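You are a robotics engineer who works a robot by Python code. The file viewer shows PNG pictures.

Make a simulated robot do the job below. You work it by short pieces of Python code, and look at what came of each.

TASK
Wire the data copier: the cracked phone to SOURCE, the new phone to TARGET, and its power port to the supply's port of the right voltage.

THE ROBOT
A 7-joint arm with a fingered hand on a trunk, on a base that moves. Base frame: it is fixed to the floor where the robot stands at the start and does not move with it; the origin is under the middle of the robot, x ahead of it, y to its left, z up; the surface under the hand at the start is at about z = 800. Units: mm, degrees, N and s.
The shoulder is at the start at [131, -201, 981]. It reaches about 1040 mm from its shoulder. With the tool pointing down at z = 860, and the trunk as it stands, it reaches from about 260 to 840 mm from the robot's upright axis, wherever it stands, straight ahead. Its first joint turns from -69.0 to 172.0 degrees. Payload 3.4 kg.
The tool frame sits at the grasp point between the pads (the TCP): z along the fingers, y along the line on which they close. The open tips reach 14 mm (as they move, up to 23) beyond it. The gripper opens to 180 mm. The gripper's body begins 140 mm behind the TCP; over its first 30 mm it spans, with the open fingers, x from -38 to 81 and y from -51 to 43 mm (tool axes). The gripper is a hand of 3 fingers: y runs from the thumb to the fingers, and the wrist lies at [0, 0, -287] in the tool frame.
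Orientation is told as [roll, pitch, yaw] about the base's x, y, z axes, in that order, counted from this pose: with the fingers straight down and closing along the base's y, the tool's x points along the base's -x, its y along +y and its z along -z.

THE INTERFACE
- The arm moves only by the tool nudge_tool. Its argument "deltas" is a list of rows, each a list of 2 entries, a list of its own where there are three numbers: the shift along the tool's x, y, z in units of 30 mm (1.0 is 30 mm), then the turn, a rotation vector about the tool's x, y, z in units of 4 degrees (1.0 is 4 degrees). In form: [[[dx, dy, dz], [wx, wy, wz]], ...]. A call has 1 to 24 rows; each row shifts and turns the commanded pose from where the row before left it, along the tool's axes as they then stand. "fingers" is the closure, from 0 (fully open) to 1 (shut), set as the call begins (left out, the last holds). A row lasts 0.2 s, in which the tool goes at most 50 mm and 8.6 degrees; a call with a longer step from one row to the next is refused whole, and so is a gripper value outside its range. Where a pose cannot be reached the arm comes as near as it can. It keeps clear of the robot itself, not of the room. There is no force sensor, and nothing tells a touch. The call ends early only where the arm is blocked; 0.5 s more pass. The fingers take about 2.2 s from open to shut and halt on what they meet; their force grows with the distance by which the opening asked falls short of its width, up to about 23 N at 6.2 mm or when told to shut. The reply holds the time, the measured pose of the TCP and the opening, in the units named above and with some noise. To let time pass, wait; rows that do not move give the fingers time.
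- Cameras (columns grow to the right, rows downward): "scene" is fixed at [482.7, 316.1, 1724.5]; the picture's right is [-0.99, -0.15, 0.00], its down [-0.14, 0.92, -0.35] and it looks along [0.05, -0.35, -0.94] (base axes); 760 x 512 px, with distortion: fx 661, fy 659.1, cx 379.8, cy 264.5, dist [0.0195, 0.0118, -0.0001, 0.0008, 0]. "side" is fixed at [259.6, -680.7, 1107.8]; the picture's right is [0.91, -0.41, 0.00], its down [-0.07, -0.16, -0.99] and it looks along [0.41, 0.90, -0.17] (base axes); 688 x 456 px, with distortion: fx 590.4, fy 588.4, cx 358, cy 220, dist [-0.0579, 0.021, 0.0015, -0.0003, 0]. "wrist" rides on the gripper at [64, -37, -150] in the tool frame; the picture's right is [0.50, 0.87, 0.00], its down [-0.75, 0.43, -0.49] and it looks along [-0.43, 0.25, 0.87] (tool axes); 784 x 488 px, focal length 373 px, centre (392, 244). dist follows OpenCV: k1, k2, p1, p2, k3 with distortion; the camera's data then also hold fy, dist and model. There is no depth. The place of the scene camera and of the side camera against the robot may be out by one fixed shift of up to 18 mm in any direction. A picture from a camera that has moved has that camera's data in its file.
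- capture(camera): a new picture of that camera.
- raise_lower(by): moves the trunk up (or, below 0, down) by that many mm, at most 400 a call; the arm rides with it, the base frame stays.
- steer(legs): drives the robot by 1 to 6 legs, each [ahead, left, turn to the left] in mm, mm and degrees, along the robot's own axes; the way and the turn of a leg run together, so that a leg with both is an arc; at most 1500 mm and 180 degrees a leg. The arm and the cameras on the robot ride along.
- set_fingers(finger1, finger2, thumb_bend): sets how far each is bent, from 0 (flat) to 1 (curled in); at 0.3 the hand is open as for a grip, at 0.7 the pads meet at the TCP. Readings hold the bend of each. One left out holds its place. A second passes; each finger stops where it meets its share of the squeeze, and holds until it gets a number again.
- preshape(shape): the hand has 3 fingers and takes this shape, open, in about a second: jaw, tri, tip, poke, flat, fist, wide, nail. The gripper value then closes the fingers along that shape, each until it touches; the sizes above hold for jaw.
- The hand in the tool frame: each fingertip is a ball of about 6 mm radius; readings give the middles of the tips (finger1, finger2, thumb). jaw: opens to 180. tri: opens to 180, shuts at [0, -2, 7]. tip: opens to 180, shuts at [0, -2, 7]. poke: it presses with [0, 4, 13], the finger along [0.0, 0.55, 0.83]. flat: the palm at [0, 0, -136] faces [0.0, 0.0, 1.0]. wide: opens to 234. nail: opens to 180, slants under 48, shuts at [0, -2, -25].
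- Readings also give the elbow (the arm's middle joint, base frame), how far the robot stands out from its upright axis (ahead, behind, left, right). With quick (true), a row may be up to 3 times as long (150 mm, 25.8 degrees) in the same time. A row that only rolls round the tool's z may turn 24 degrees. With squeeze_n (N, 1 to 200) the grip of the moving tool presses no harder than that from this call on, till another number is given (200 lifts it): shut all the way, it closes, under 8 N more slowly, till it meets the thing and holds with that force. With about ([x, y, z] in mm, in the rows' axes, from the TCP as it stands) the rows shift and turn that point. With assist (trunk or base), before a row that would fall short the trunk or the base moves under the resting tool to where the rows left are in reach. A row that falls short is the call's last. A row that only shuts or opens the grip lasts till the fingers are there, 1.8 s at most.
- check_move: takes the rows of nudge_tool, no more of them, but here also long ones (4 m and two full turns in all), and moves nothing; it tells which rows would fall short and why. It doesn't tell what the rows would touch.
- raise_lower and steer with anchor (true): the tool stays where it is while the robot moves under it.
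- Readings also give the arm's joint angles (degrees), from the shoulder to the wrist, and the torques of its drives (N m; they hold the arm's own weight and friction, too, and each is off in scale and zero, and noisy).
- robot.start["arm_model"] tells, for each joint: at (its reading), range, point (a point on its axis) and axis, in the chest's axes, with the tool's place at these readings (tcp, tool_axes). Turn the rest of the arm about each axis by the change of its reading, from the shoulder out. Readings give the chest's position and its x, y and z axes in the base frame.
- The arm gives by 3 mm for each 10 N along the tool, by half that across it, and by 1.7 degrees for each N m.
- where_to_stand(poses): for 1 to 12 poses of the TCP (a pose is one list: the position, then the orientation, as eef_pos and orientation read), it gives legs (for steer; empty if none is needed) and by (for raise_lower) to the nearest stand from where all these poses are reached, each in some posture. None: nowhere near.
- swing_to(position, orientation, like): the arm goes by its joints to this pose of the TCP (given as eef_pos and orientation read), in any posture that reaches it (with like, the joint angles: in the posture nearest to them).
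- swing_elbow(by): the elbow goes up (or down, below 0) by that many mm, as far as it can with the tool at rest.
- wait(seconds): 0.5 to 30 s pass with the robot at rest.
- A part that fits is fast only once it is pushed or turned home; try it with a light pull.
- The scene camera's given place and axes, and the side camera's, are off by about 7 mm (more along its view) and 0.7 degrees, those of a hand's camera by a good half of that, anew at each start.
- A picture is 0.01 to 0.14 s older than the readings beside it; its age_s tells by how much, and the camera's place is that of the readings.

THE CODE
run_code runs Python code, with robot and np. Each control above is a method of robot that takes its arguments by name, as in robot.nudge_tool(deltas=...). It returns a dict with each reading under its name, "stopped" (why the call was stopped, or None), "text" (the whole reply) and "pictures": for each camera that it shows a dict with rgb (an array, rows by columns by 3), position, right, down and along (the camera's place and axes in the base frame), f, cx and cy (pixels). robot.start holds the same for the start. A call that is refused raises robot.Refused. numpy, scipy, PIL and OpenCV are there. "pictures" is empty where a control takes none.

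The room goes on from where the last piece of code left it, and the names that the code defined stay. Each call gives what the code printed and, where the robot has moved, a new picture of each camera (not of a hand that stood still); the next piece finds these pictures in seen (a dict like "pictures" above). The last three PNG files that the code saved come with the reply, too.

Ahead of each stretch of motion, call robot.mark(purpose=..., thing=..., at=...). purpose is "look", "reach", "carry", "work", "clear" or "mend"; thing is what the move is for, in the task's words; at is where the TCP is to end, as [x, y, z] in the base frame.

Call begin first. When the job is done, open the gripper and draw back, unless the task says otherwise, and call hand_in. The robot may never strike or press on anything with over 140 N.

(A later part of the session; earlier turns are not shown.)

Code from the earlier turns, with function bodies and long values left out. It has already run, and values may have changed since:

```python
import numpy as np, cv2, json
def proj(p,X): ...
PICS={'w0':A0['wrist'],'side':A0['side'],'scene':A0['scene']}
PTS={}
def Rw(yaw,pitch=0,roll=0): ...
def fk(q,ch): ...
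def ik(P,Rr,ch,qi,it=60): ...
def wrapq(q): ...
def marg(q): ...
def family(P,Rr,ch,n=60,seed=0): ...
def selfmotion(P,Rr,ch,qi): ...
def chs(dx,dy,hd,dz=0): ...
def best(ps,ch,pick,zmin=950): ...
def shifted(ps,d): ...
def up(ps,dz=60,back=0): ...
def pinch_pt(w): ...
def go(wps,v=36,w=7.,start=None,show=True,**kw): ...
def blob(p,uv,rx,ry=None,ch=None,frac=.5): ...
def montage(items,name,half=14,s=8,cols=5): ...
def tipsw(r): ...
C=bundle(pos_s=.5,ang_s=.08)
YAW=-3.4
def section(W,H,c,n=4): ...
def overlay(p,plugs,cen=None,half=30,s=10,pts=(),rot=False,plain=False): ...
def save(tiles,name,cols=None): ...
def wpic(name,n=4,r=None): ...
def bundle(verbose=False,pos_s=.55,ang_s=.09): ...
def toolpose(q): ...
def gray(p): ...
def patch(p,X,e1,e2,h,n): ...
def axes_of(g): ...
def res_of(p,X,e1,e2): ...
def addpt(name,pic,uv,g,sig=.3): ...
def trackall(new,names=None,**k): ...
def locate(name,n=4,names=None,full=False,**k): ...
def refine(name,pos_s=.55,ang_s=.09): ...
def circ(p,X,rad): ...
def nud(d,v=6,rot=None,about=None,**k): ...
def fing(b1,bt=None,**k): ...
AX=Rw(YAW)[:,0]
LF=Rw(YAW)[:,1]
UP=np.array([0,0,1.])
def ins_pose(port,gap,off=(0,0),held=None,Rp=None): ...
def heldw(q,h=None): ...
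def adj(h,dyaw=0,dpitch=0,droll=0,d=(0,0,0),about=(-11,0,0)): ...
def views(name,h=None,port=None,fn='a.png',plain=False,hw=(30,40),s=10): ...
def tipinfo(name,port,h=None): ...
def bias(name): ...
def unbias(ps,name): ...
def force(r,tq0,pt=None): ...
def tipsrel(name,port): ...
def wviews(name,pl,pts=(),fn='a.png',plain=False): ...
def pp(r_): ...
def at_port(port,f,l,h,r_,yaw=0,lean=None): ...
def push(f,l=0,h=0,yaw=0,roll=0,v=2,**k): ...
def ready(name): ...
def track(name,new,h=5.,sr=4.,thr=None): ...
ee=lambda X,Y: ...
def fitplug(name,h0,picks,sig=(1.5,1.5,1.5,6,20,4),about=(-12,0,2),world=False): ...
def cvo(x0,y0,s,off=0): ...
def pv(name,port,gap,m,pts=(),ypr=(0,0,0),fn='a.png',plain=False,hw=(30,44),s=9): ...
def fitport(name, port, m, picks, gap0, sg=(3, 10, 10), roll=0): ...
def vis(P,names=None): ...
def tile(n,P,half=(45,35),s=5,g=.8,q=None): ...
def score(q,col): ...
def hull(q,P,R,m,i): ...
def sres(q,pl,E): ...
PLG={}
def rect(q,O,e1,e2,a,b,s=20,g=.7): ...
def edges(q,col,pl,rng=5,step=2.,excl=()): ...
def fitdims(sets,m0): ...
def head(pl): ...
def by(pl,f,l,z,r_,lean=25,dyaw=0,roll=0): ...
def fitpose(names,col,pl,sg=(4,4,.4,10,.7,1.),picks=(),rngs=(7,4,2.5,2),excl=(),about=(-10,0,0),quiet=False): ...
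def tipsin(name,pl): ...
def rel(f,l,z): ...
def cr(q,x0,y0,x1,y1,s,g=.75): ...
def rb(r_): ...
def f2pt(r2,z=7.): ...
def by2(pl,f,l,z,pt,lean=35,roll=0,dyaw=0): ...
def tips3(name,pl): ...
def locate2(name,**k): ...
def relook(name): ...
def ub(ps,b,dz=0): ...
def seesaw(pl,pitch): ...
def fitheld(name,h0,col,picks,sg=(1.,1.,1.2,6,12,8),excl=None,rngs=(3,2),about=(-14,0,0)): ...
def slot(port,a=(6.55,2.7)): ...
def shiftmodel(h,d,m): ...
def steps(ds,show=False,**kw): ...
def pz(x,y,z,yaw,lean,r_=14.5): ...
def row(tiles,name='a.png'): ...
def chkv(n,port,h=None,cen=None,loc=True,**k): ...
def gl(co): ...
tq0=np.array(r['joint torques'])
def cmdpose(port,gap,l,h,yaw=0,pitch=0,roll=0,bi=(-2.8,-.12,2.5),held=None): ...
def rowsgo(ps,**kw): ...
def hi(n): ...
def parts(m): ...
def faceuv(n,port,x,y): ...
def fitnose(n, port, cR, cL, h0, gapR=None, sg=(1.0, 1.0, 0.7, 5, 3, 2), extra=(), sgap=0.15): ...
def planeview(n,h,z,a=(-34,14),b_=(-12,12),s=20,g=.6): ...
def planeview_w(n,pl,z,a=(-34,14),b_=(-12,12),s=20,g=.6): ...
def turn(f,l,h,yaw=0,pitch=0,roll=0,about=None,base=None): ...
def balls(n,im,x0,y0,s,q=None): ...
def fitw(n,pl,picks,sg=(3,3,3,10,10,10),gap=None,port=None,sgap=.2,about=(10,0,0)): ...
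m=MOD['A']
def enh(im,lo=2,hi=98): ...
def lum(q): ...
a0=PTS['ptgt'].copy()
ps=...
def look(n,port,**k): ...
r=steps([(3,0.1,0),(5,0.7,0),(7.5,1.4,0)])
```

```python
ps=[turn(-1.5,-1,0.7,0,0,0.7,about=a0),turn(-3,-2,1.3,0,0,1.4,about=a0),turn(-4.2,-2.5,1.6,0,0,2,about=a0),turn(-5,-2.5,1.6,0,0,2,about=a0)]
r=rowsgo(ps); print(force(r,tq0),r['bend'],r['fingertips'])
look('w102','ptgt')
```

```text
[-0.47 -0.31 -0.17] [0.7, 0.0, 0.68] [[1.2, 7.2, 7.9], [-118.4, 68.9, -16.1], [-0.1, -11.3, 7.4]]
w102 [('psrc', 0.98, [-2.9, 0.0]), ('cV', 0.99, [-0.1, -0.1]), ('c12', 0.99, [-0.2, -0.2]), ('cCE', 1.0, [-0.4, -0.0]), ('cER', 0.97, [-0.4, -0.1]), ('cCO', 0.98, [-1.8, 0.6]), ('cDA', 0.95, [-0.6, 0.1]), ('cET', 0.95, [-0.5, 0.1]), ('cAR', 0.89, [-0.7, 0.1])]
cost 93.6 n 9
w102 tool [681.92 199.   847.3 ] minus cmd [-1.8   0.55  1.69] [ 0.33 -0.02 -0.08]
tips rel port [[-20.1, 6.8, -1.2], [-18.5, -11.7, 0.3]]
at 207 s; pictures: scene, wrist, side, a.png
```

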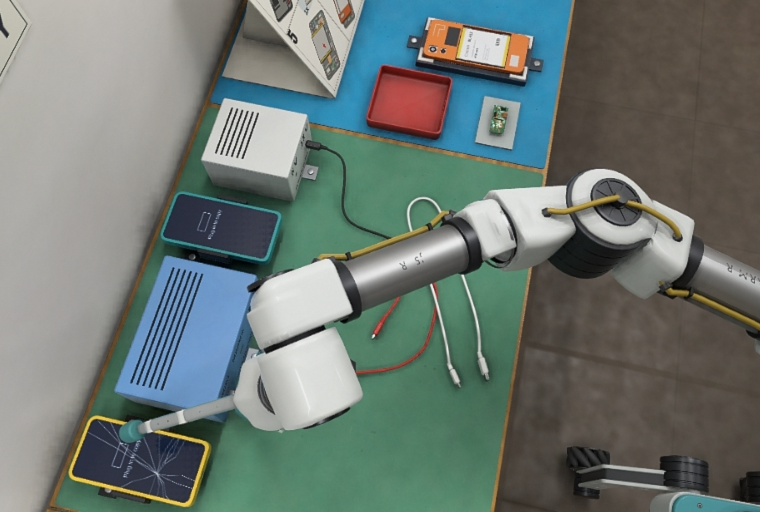

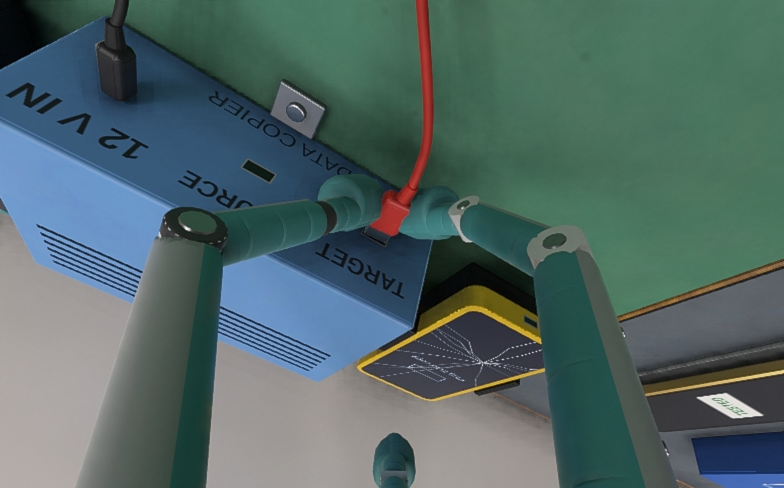

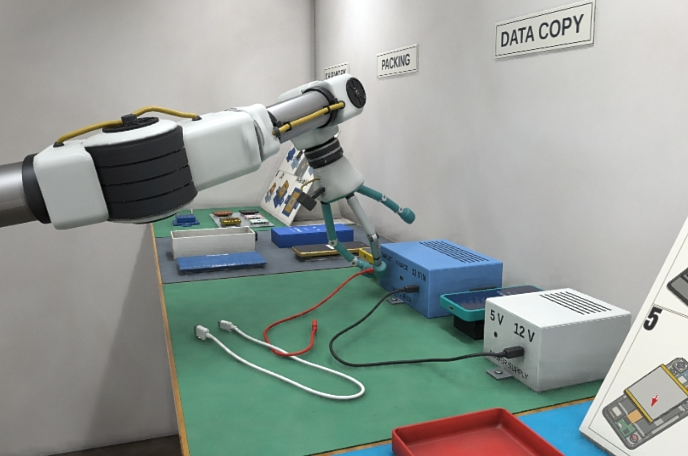

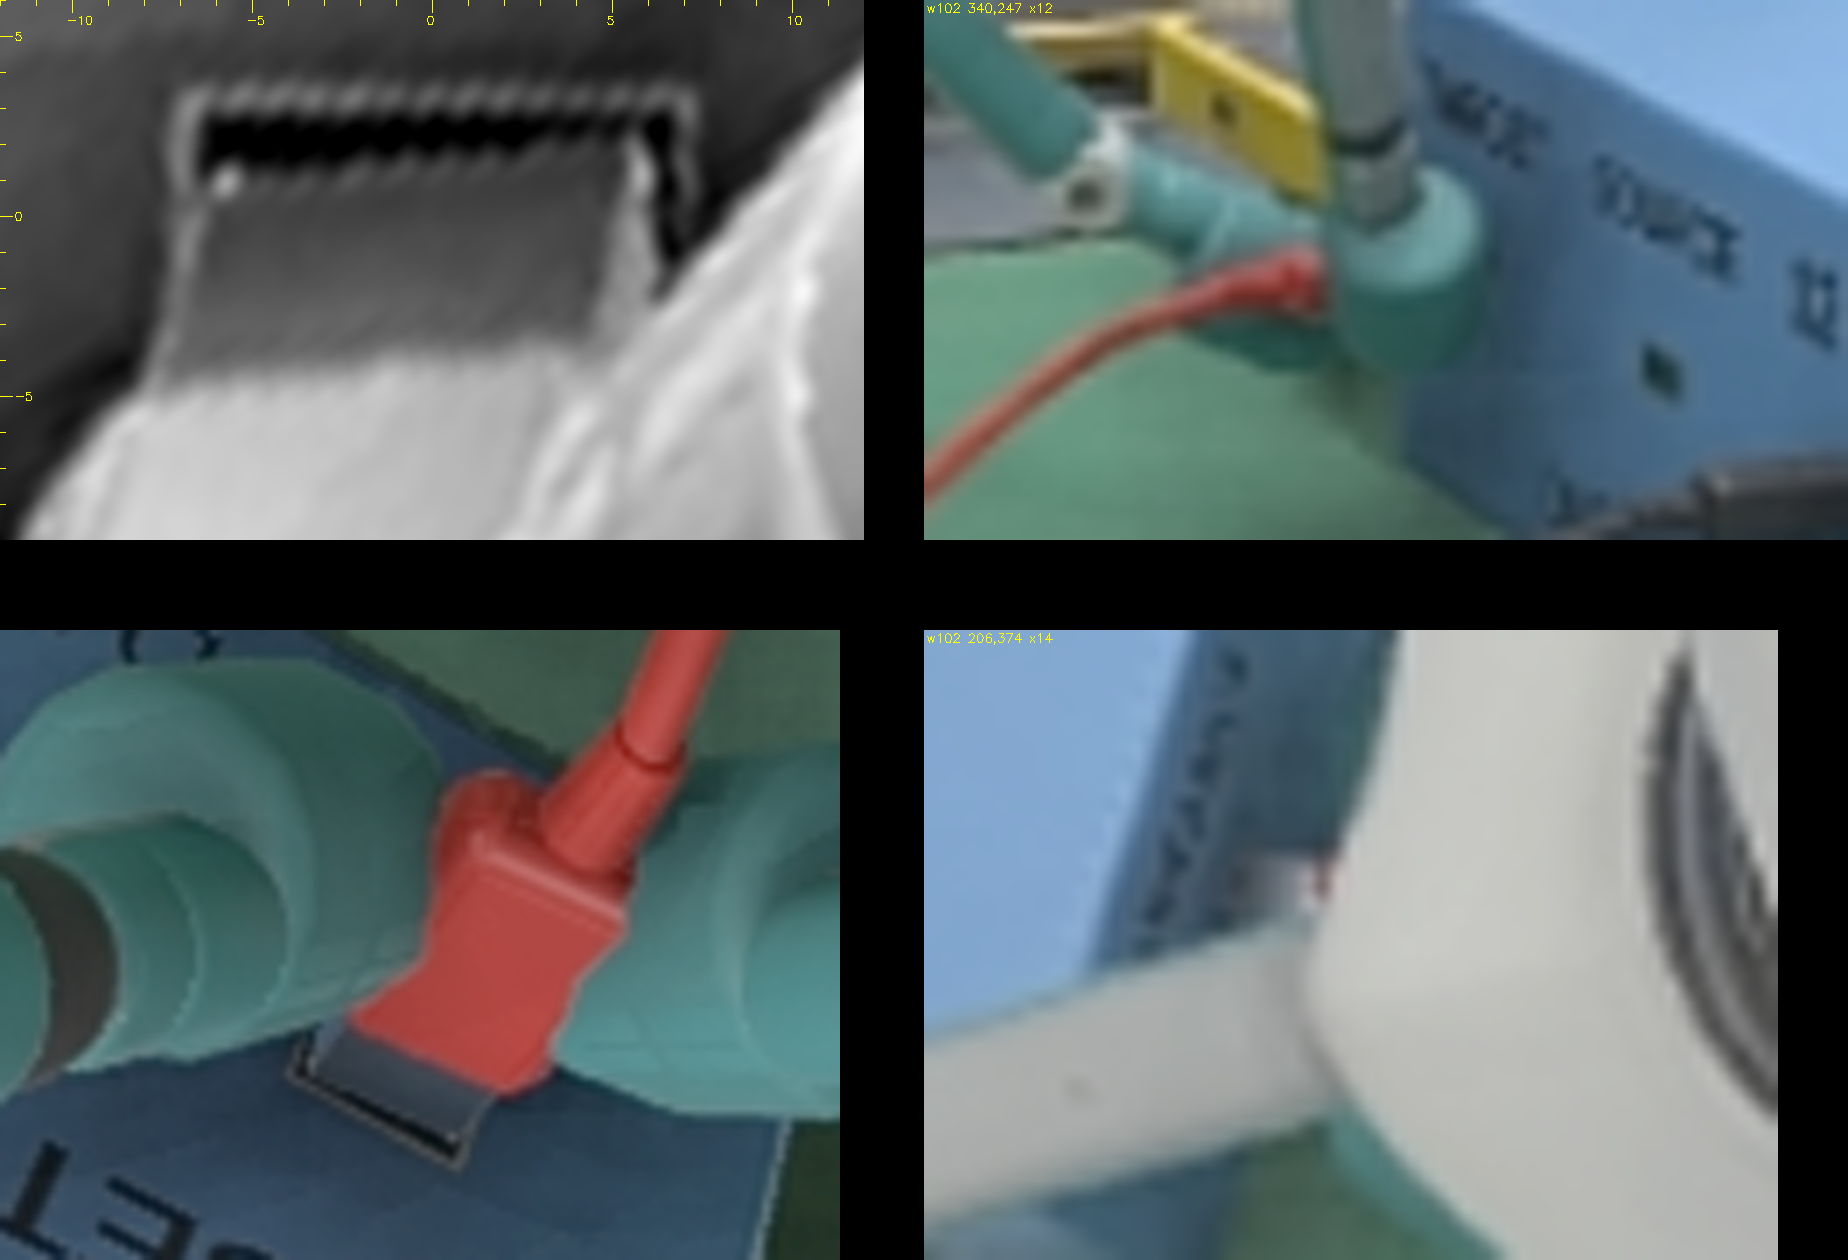

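```python
w=cvo(320,170,7); w2=lambda x,y:w(x,y-630)
pk=[('w102',(-20.5,-5.2,3.5),w2(478,842),.6),('w102',(-20.5,5.2,3.5),w2(612,910),.6),('w102',(-29.7,0,2.4),w2(648,762),.6),('w102',(10,-6,2.25),faceuv('w102','ptgt',5.9,2.2),.3),('w102',(10,6,2.25),faceuv('w102','ptgt',-6.1,1.1),.3),('w102',(.3,-4,4),faceuv('w102','ptgt',2.2,-3.65),.6)]
g102=fitw('w102',(PTS['ptgt']-AX*10.7,Rw(YAW+3,0,-2),m),pk[:-1],port='ptgt',gap=0.8,sgap=.4)
P,R=toolpose(C['w102']); T=P+PICS['w102']['tips'][[0,2]]@R.T; print(((T-g102[0])@g102[1]).round(1))
def grid(im,a,b_,s,xs=(),ys=()):
    im=im.copy()
    for x in xs: cv2.line(im,(int((x-a[0])*s),0),(int((x-a[0])*s),im.shape[0]),(255,255,0),1)
    for y in ys: cv2.line(im,(0,int((b_[1]-y)*s)),(im.shape[1],int((b_[1]-y)*s)),(255,255,0),1)
    return im
def lum2(q,lo=15,hi=150):
    y=q['rgb'].astype(float)@[.3,.59,.11]; return dict(q,rgb=np.clip((y-lo)/(hi-lo)*255,0,255)[...,None].repeat(3,2))
def pview(n,pl,z=4,lo=15,hi=150,s=38,a=(-35,13),b_=(-10,10),xs=(-20.5,0.3),ys=(-5.2,0,5.2)):
    P,R,_=pl; return grid(rect(lum2(C[n],lo,hi),P+R[:,2]*z,R[:,0],R[:,1],a,b_,s=s,g=1),a,b_,s,xs,ys)
g95=heldw(C['w95'])
save([pview('w102',g102),pview('w95',g95)],'a.png',1)
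```

```text
nose [-0.68 -0.2  -0.02] ypr [ 4.7  0.9 -1.2] sd [0.4 0.1 0.3 0.3 0.4 1.1] res [ 1.4 -1.7  5.  -0.4 -4.7  1.8 -1.2 -0.5  0.4  0.6 -0.3]
[[ -8.7   8.6  -1.2]
 [ -8.7 -10.   -0.2]]
at 207 s; pictures: a.png
```

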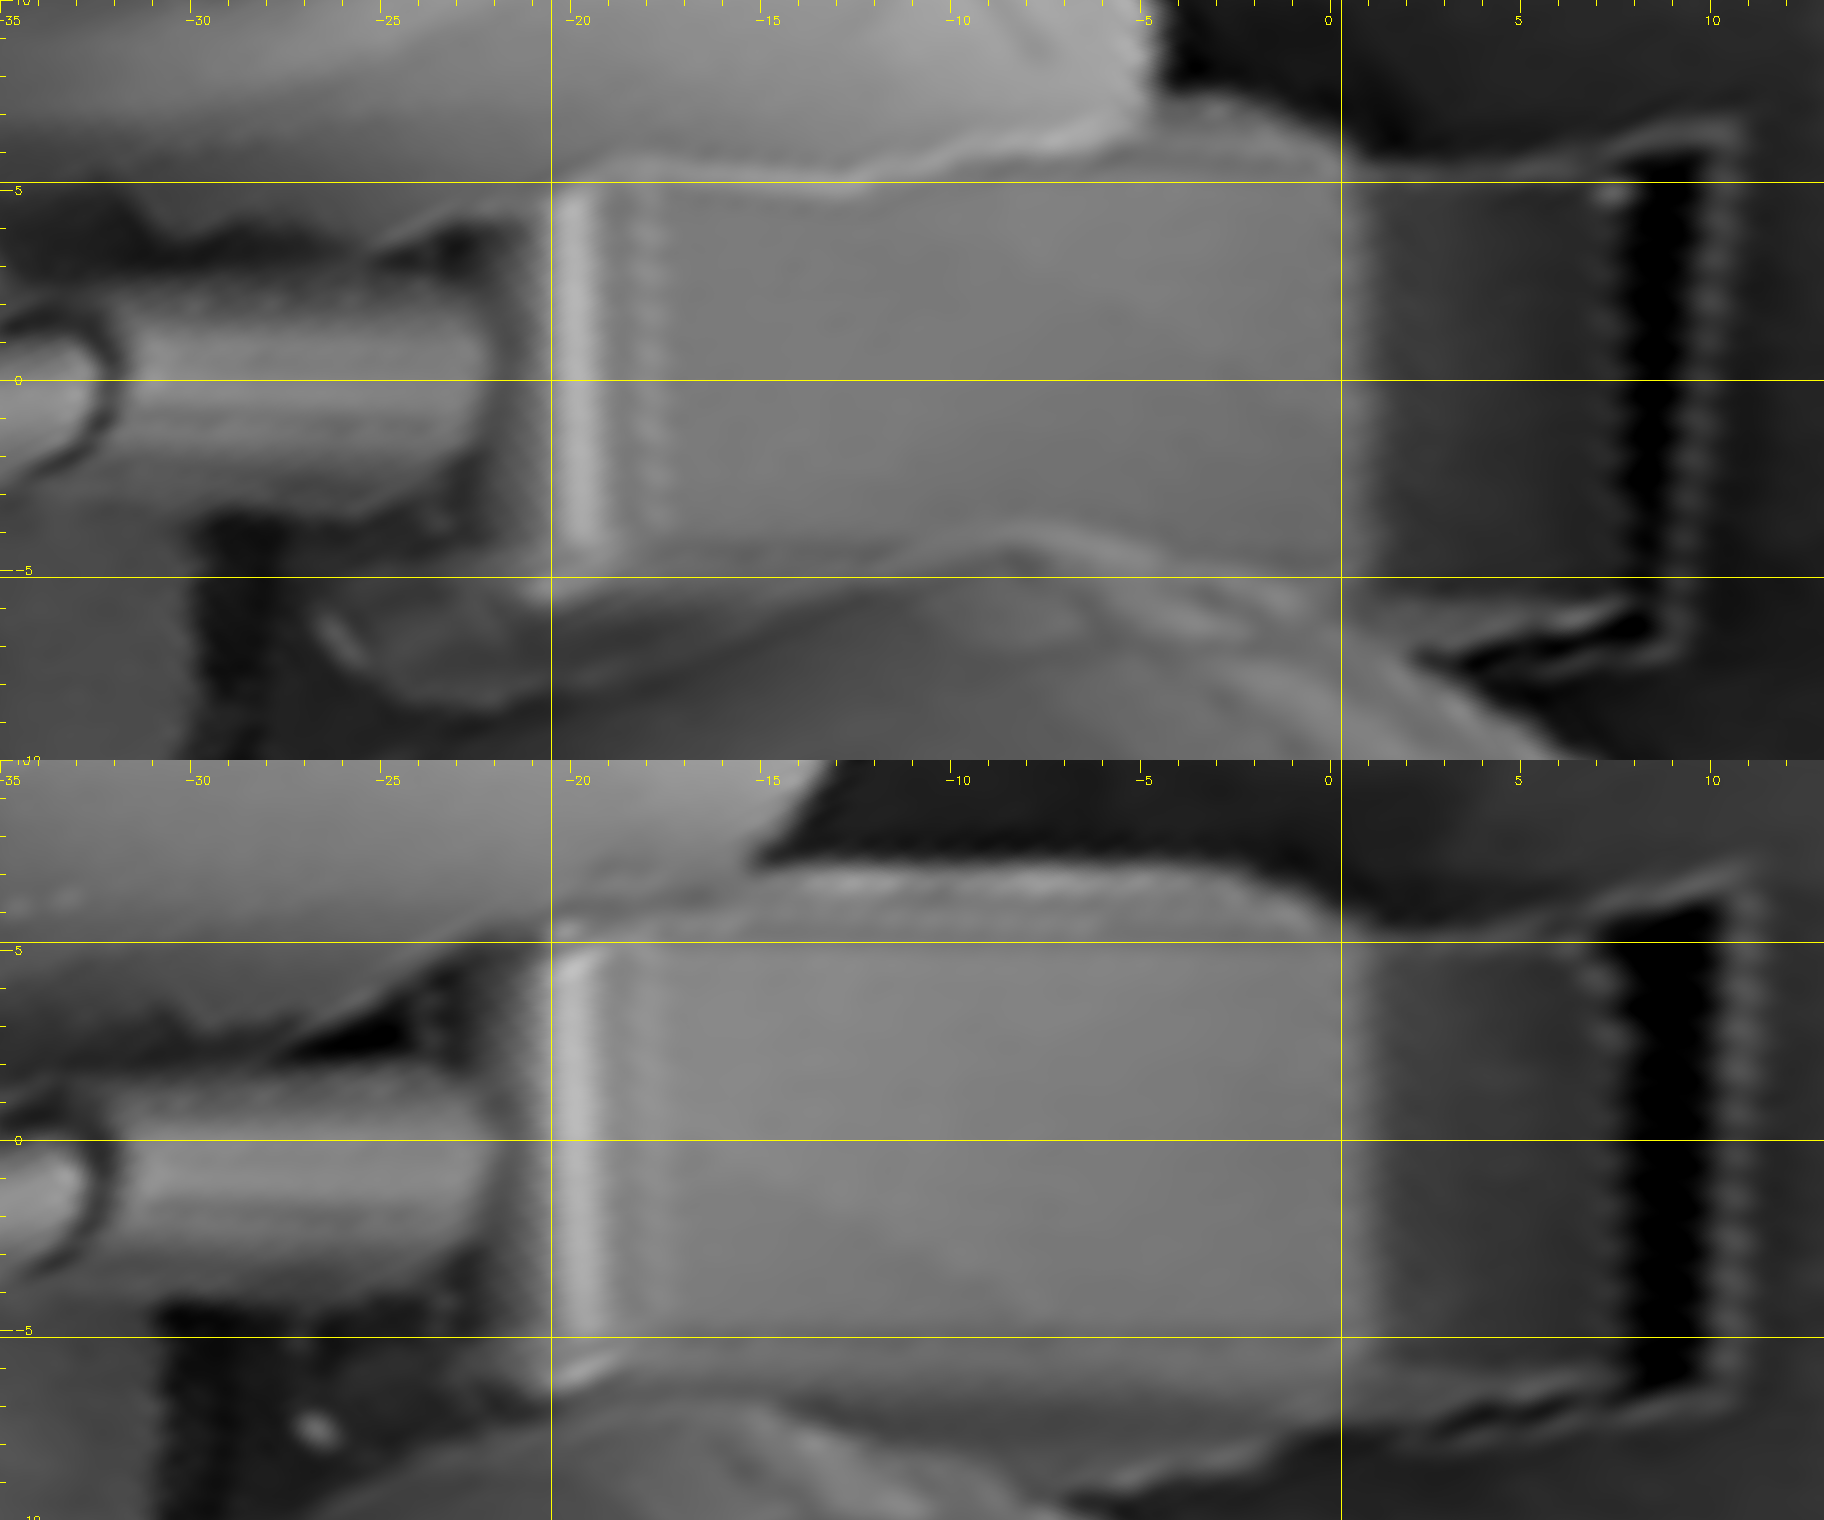

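```python
ps=[turn(0.6,0.4,-0.5,0,0,1,about=a0),turn(1.3,0.7,-0.9,0,0,1.8,about=a0)]
r=rowsgo(ps); print(force(r,tq0),r['bend'],r['fingertips'])
look('w103','ptgt')
```

```text
[ 1.27  0.08 -0.04] [0.7, 0.0, 0.68] [[2.3, 7.5, 8.1], [-118.4, 68.9, -16.1], [-0.1, -11.3, 7.4]]
w103 [('psrc', 0.98, [-2.8, -1.0]), ('cV', 0.99, [0.1, -1.1]), ('c12', 0.99, [-0.0, -1.2]), ('cCE', 0.99, [-0.2, -1.1]), ('cER', 0.96, [-0.2, -1.1]), ('cCO', 0.98, [-1.6, -0.4]), ('cDA', 0.95, [-0.4, -1.0]), ('cET', 0.96, [-0.4, -0.9]), ('cAR', 0.9, [-0.6, -1.0])]
cost 95.5 n 9
w103 tool [682.65 198.76 846.68] minus cmd [-2.39 -0.15  2.01] [ 0.16 -0.13 -0.14]
tips rel port [[-20.2, 7.1, -2.2], [-17.7, -11.7, -0.6]]
at 208 s; pictures: scene, wrist, side, a.png
```

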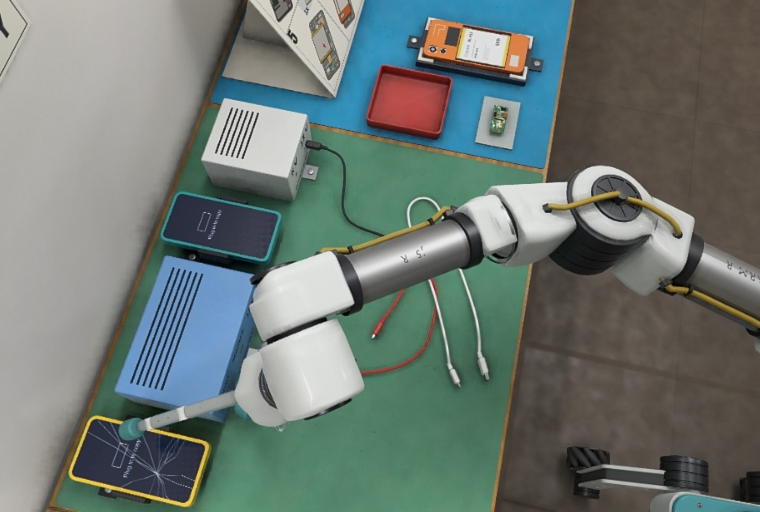

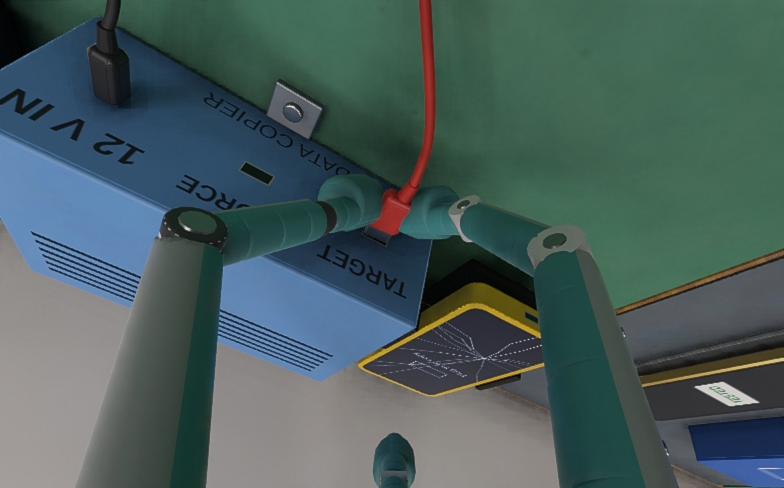

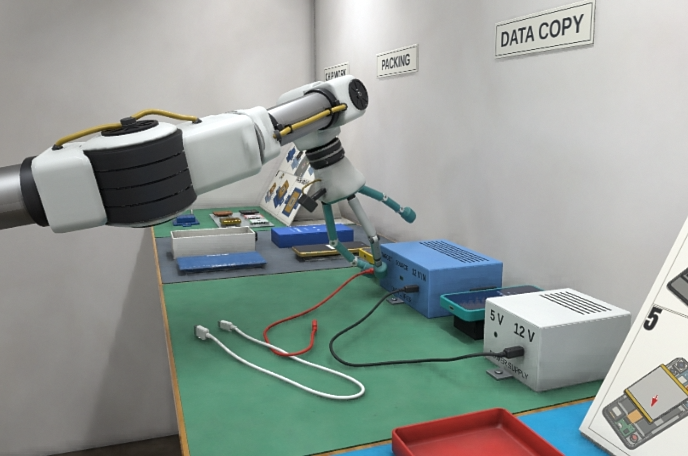

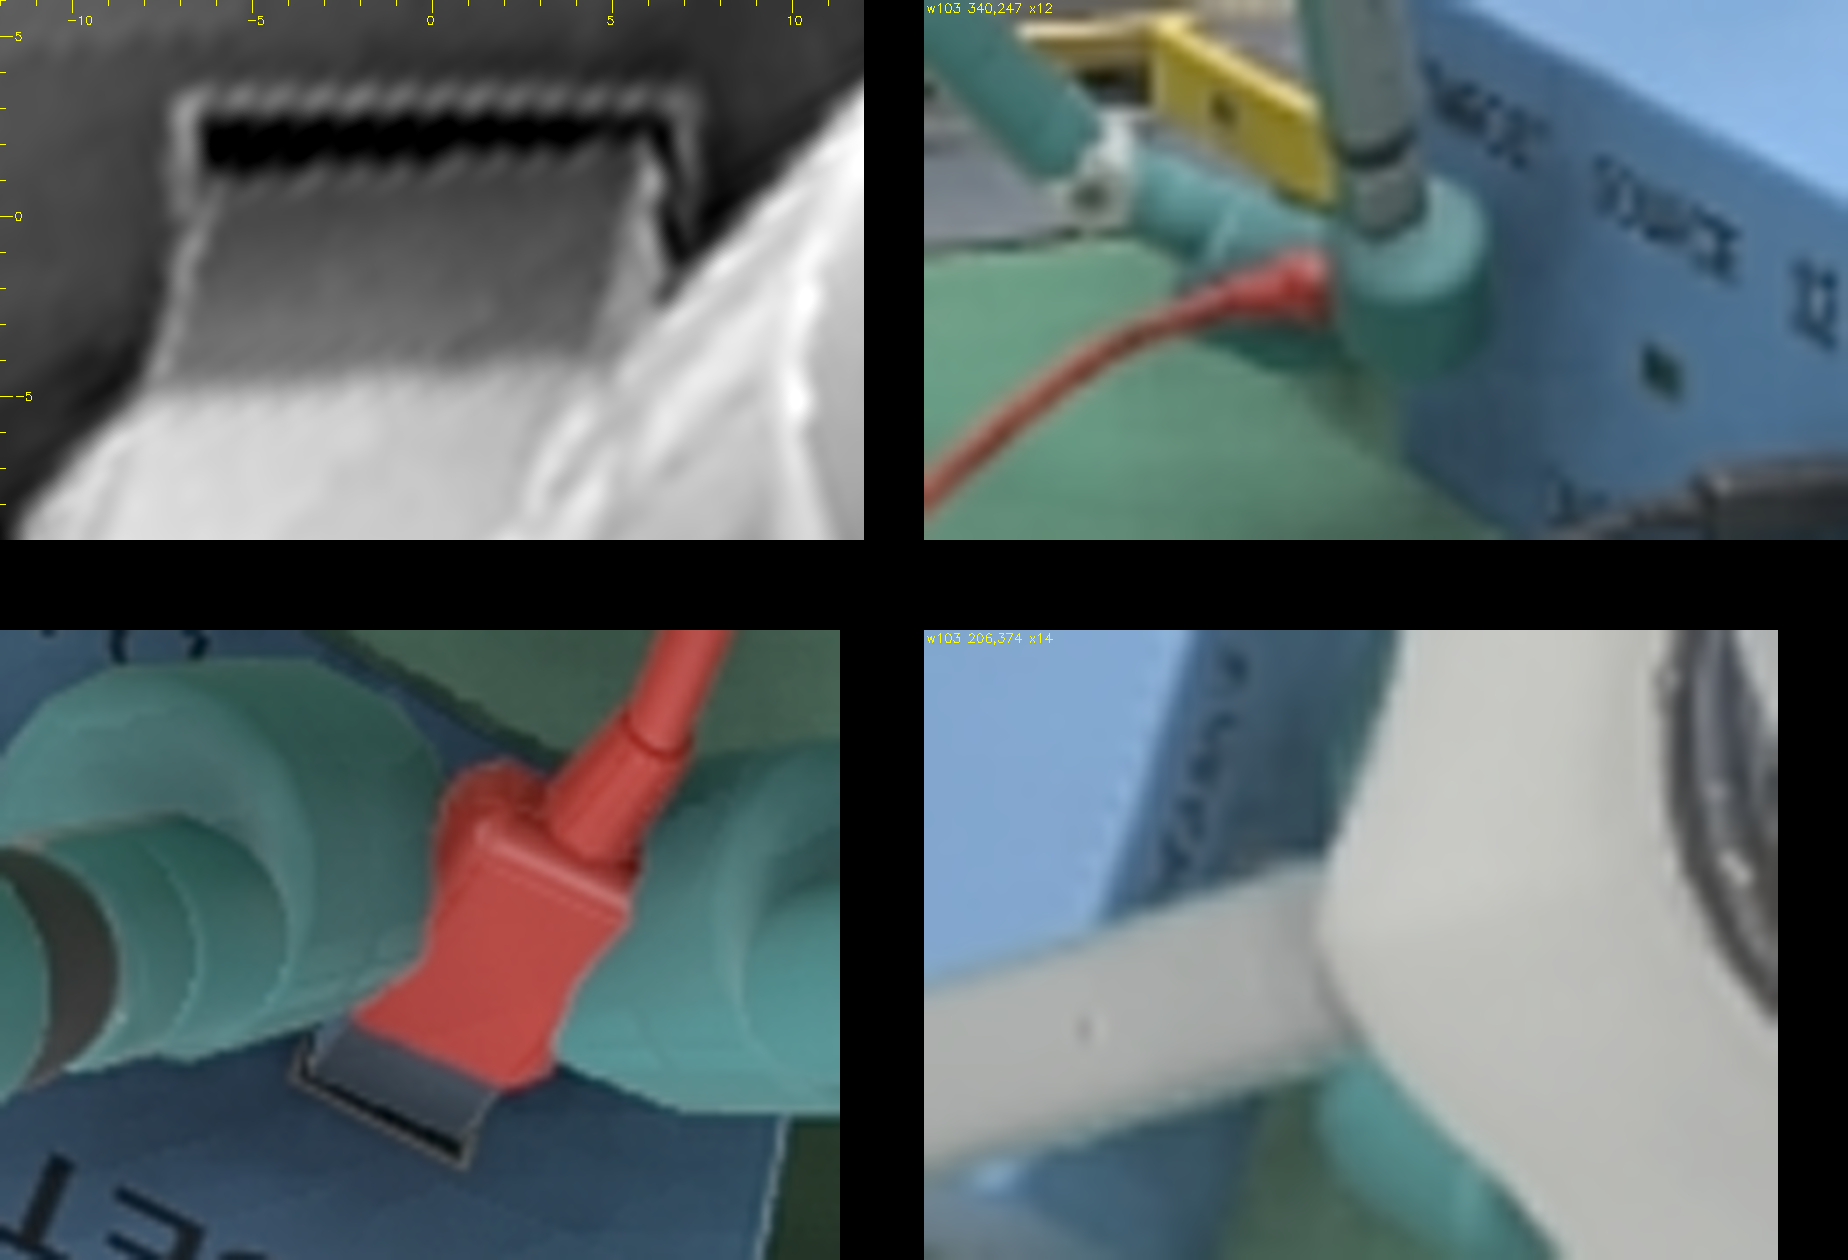

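```python
cand=[]
for n,q_ in C.items():
    if 'rgb' not in q_: continue
    try: k=int(n[1:]) if n[0]=='w' else -1
    except: k=-1
    for nm in ['rA','wA']:
        if nm=='rA' and k>53: continue
        P,R,m_=PLG[nm]; c=P-R[:,0]*5; uv=proj(q_,c)[0]; d=q_['position']-c; D=np.linalg.norm(d)
        if (c-q_['position'])@q_['along']<=0: continue
        if not(15<uv[0]<q_['rgb'].shape[1]-15 and 15<uv[1]<q_['rgb'].shape[0]-15): continue
        v=(R.T@d)/D; cand.append((n,nm,v,q_['f']/D))
for key,lab in ((lambda c:c[2][2]*c[3],'+z face'),(lambda c:-c[2][2]*c[3],'-z face'),(lambda c:c[2][0]*c[3],'front')):
    s=sorted(cand,key=key,reverse=True)[:8]; print(lab,[(c[0],c[1],round(key(c),2)) for c in s])
t=[]
for key in (lambda c:c[2][2]*c[3],lambda c:-c[2][2]*c[3],lambda c:c[2][0]*c[3]):
    for c in sorted(cand,key=key,reverse=True)[:6]:
        P,R,_=PLG[c[1]]; t.append(tile(c[0],P-R[:,0]*5,half=(26,26),s=6,g=1))
save(t,'a.png',6)
t=[rect(dict(C[n],rgb=np.clip(C[n]['rgb'].astype(float)*4,0,255)),PTS[p],-LF,UP,(-9,9),(-5,5),s=26,g=1) for n,p in [('w80','ptgt'),('w81','ptgt'),('w82','ptgt'),('w90','ptgt'),('w82','psrc'),('w90','psrc'),('w97','psrc'),('w103','psrc')]]
save(t,'b.png',4)
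```

```text
+z face [('w5', 'rA', np.float64(1.64)), ('w4', 'rA', np.float64(1.64)), ('w33', 'rA', np.float64(1.53)), ('w32', 'rA', np.float64(1.53)), ('w3', 'rA', np.float64(1.53)), ('w32', 'wA', np.float64(1.15)), ('w33', 'wA', np.float64(1.15)), ('w31', 'rA', np.float64(1.11))]
-z face [('w1', 'wA', np.float64(0.44)), ('w1', 'rA', np.float64(0.43)), ('side', 'wA', np.float64(0.32)), ('w52', 'rA', np.float64(0.29)), ('w0', 'wA', np.float64(0.23)), ('w53', 'rA', np.float64(0.18)), ('w51', 'rA', np.float64(0.18)), ('w50', 'rA', np.float64(0.08))]
front [('scene', 'rA', np.float64(0.17)), ('scene', 'wA', np.float64(0.13)), ('w1', 'wA', np.float64(0.05)), ('w1', 'rA', np.float64(-0.21)), ('w0', 'wA', np.float64(-0.41)), ('w0', 'rA', np.float64(-0.48)), ('side', 'wA', np.float64(-0.57)), ('side', 'rA', np.float64(-0.65))]
at 208 s; pictures: a.png, b.png
```

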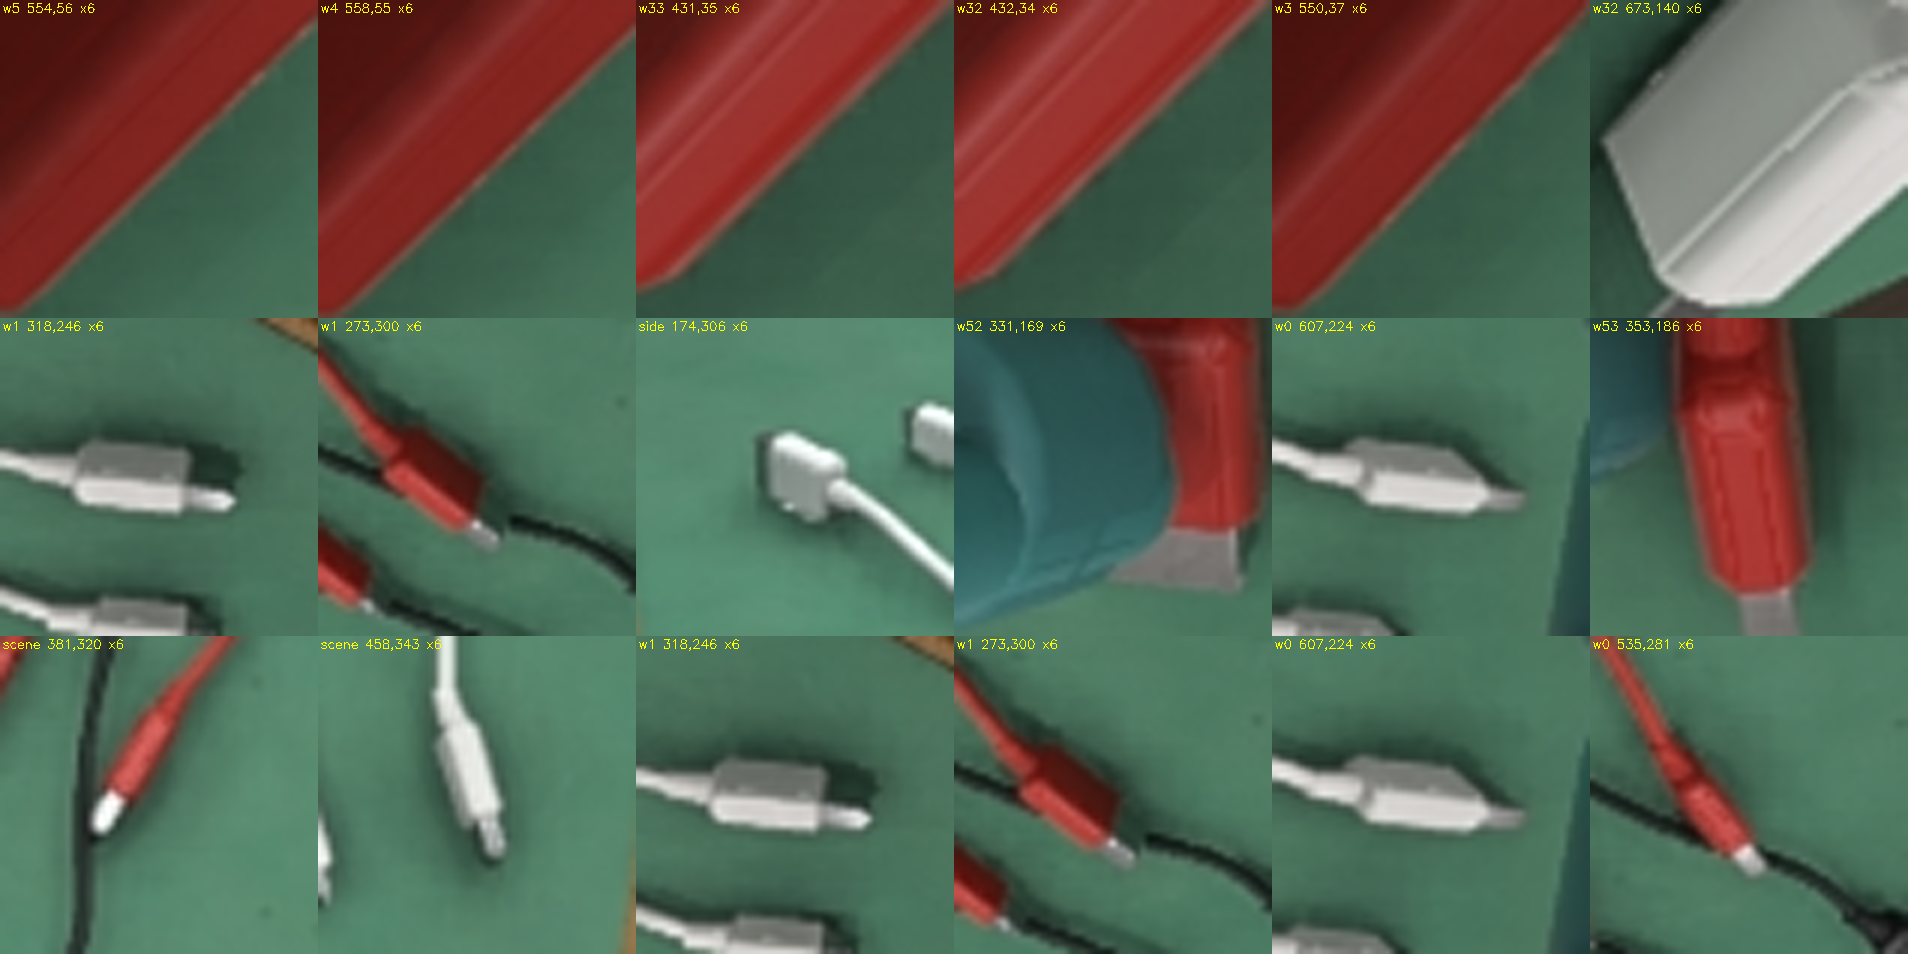

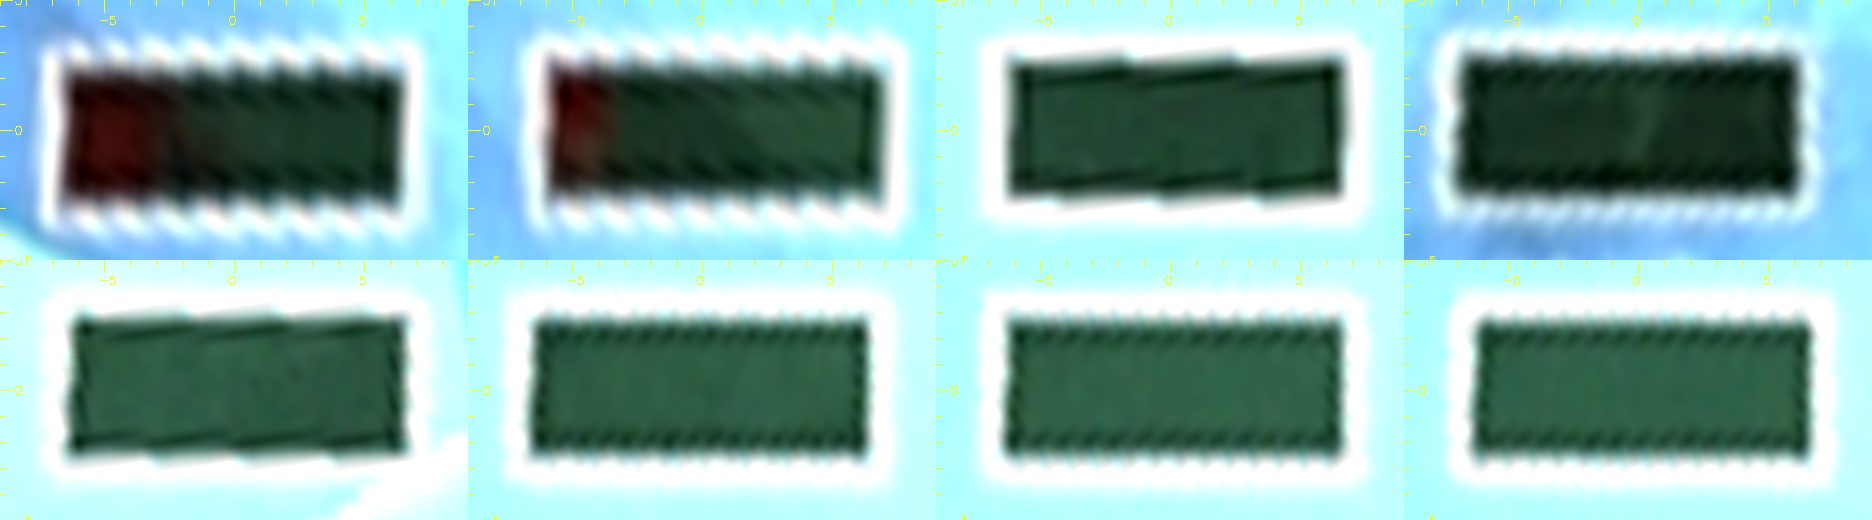

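```python
save([cr(C['w32'],600,100,784,280,3.5,1),cr(C['w33'],340,0,560,180,2.9,.8),cr(C['w5'],470,0,700,190,2.8,.8),cr(C['w31'],340,0,560,180,2.9,.8),cr(C['w52'],335,180,400,240,10,.8),cr(C['w53'],350,195,415,255,10,.8)],'a.png',3)
```

```text
at 208 s; pictures: a.png
```

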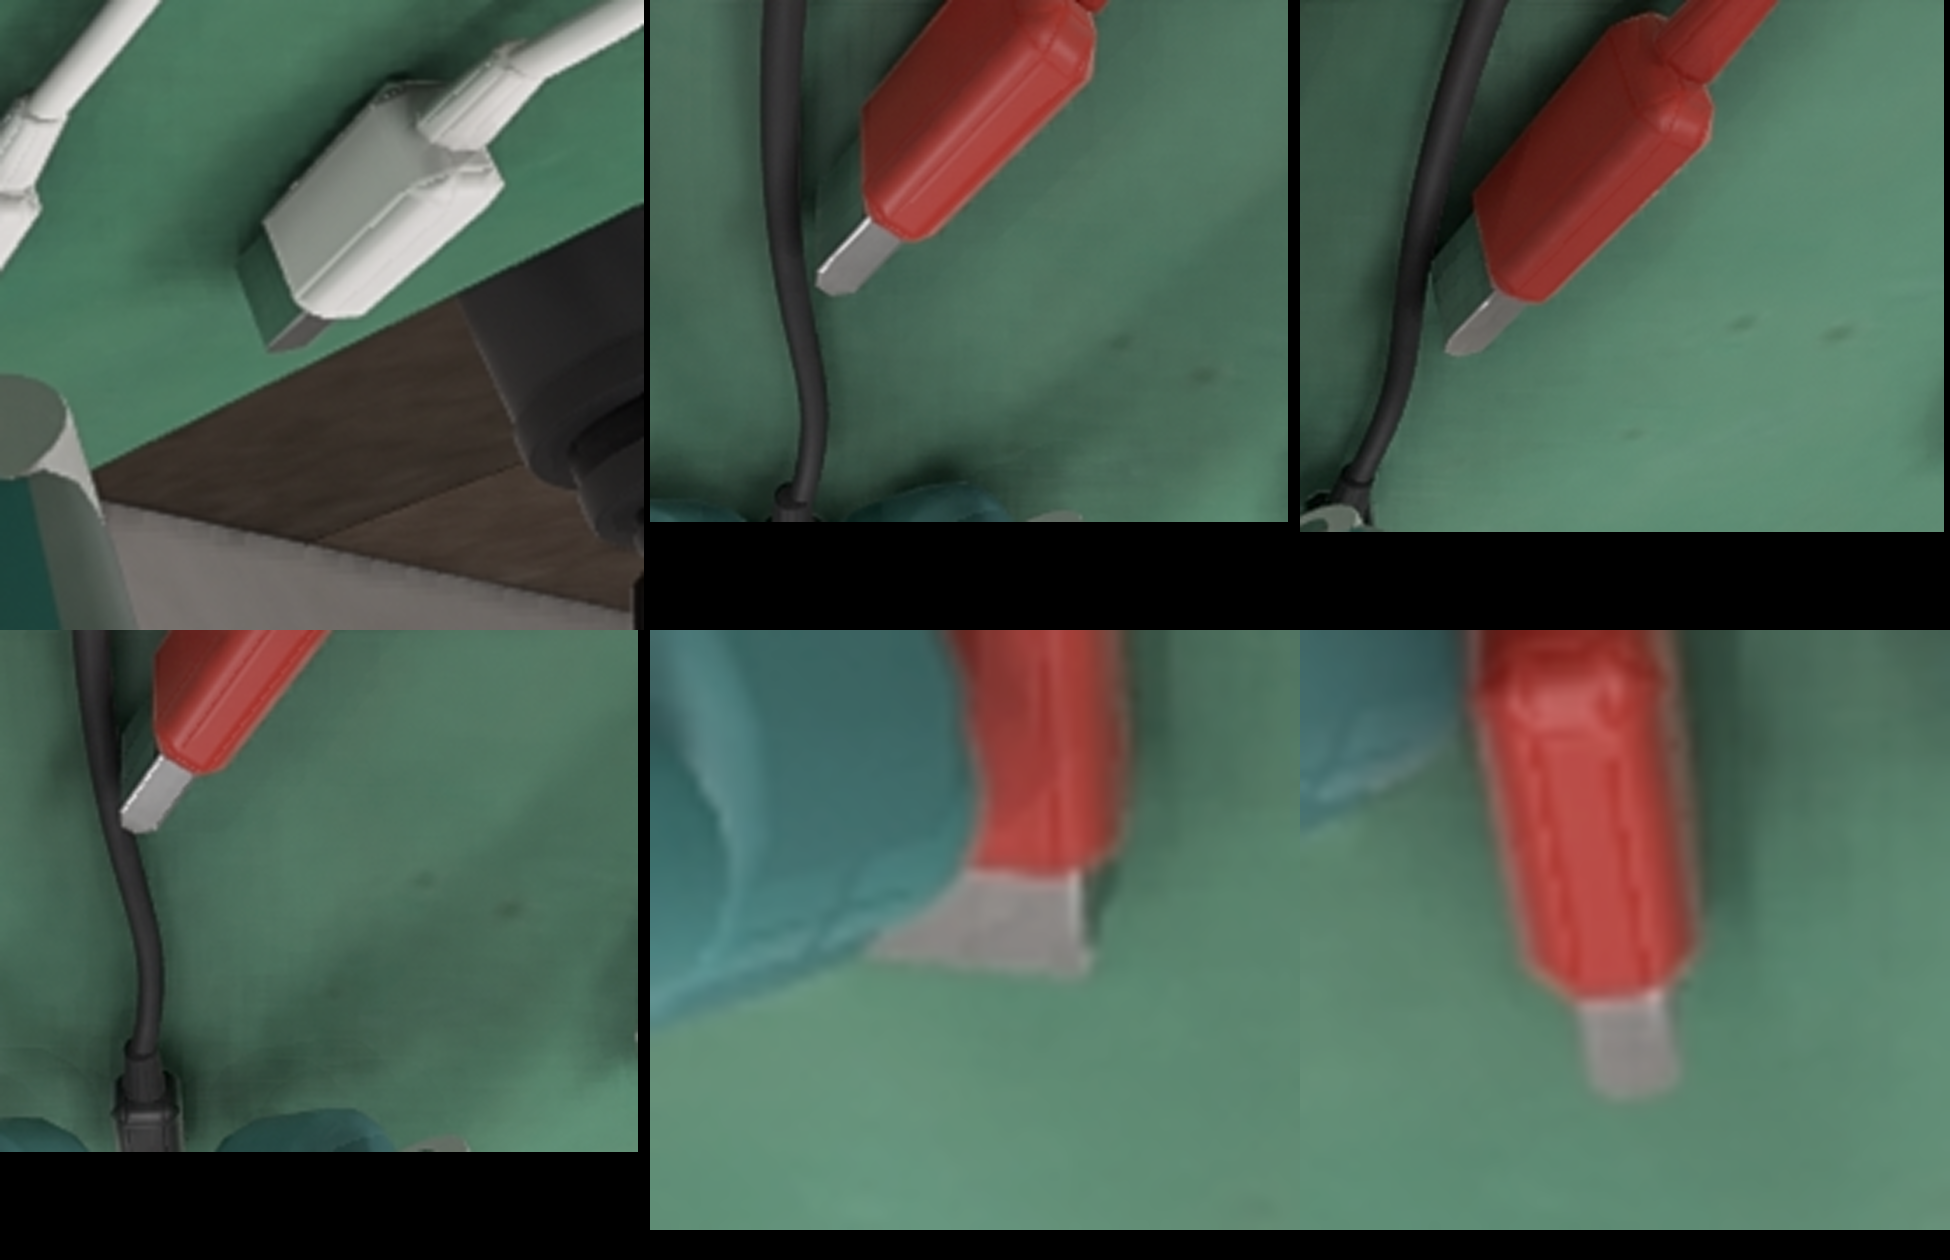

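```python
P,R,m_=PLG['rA']
t=[rect(C[n],P+R[:,1]*6,R[:,0],R[:,2],(-4,15),(-6,6),s=50,g=.9) for n in ['w33','w32','w5','w31']]
save(t,'a.png',2)
for n in ['w33','w5','w31']: print(R.T@(C[n]['position']-P))
t=[]
for n in ['w8','w9','w11','w13','w38','w39','w44']:
    port='p12' if int(n[1:])<30 else 'pin'
    t.append(tile(n,PTS[port]-AX*8,half=(30,32),s=7))
save(t,'b.png',4)
```

```text
[-54.77  88.63  54.66]
[-65.7   88.36  76.04]
[-61.61 104.2   49.08]
at 208 s; pictures: a.png, b.png
```

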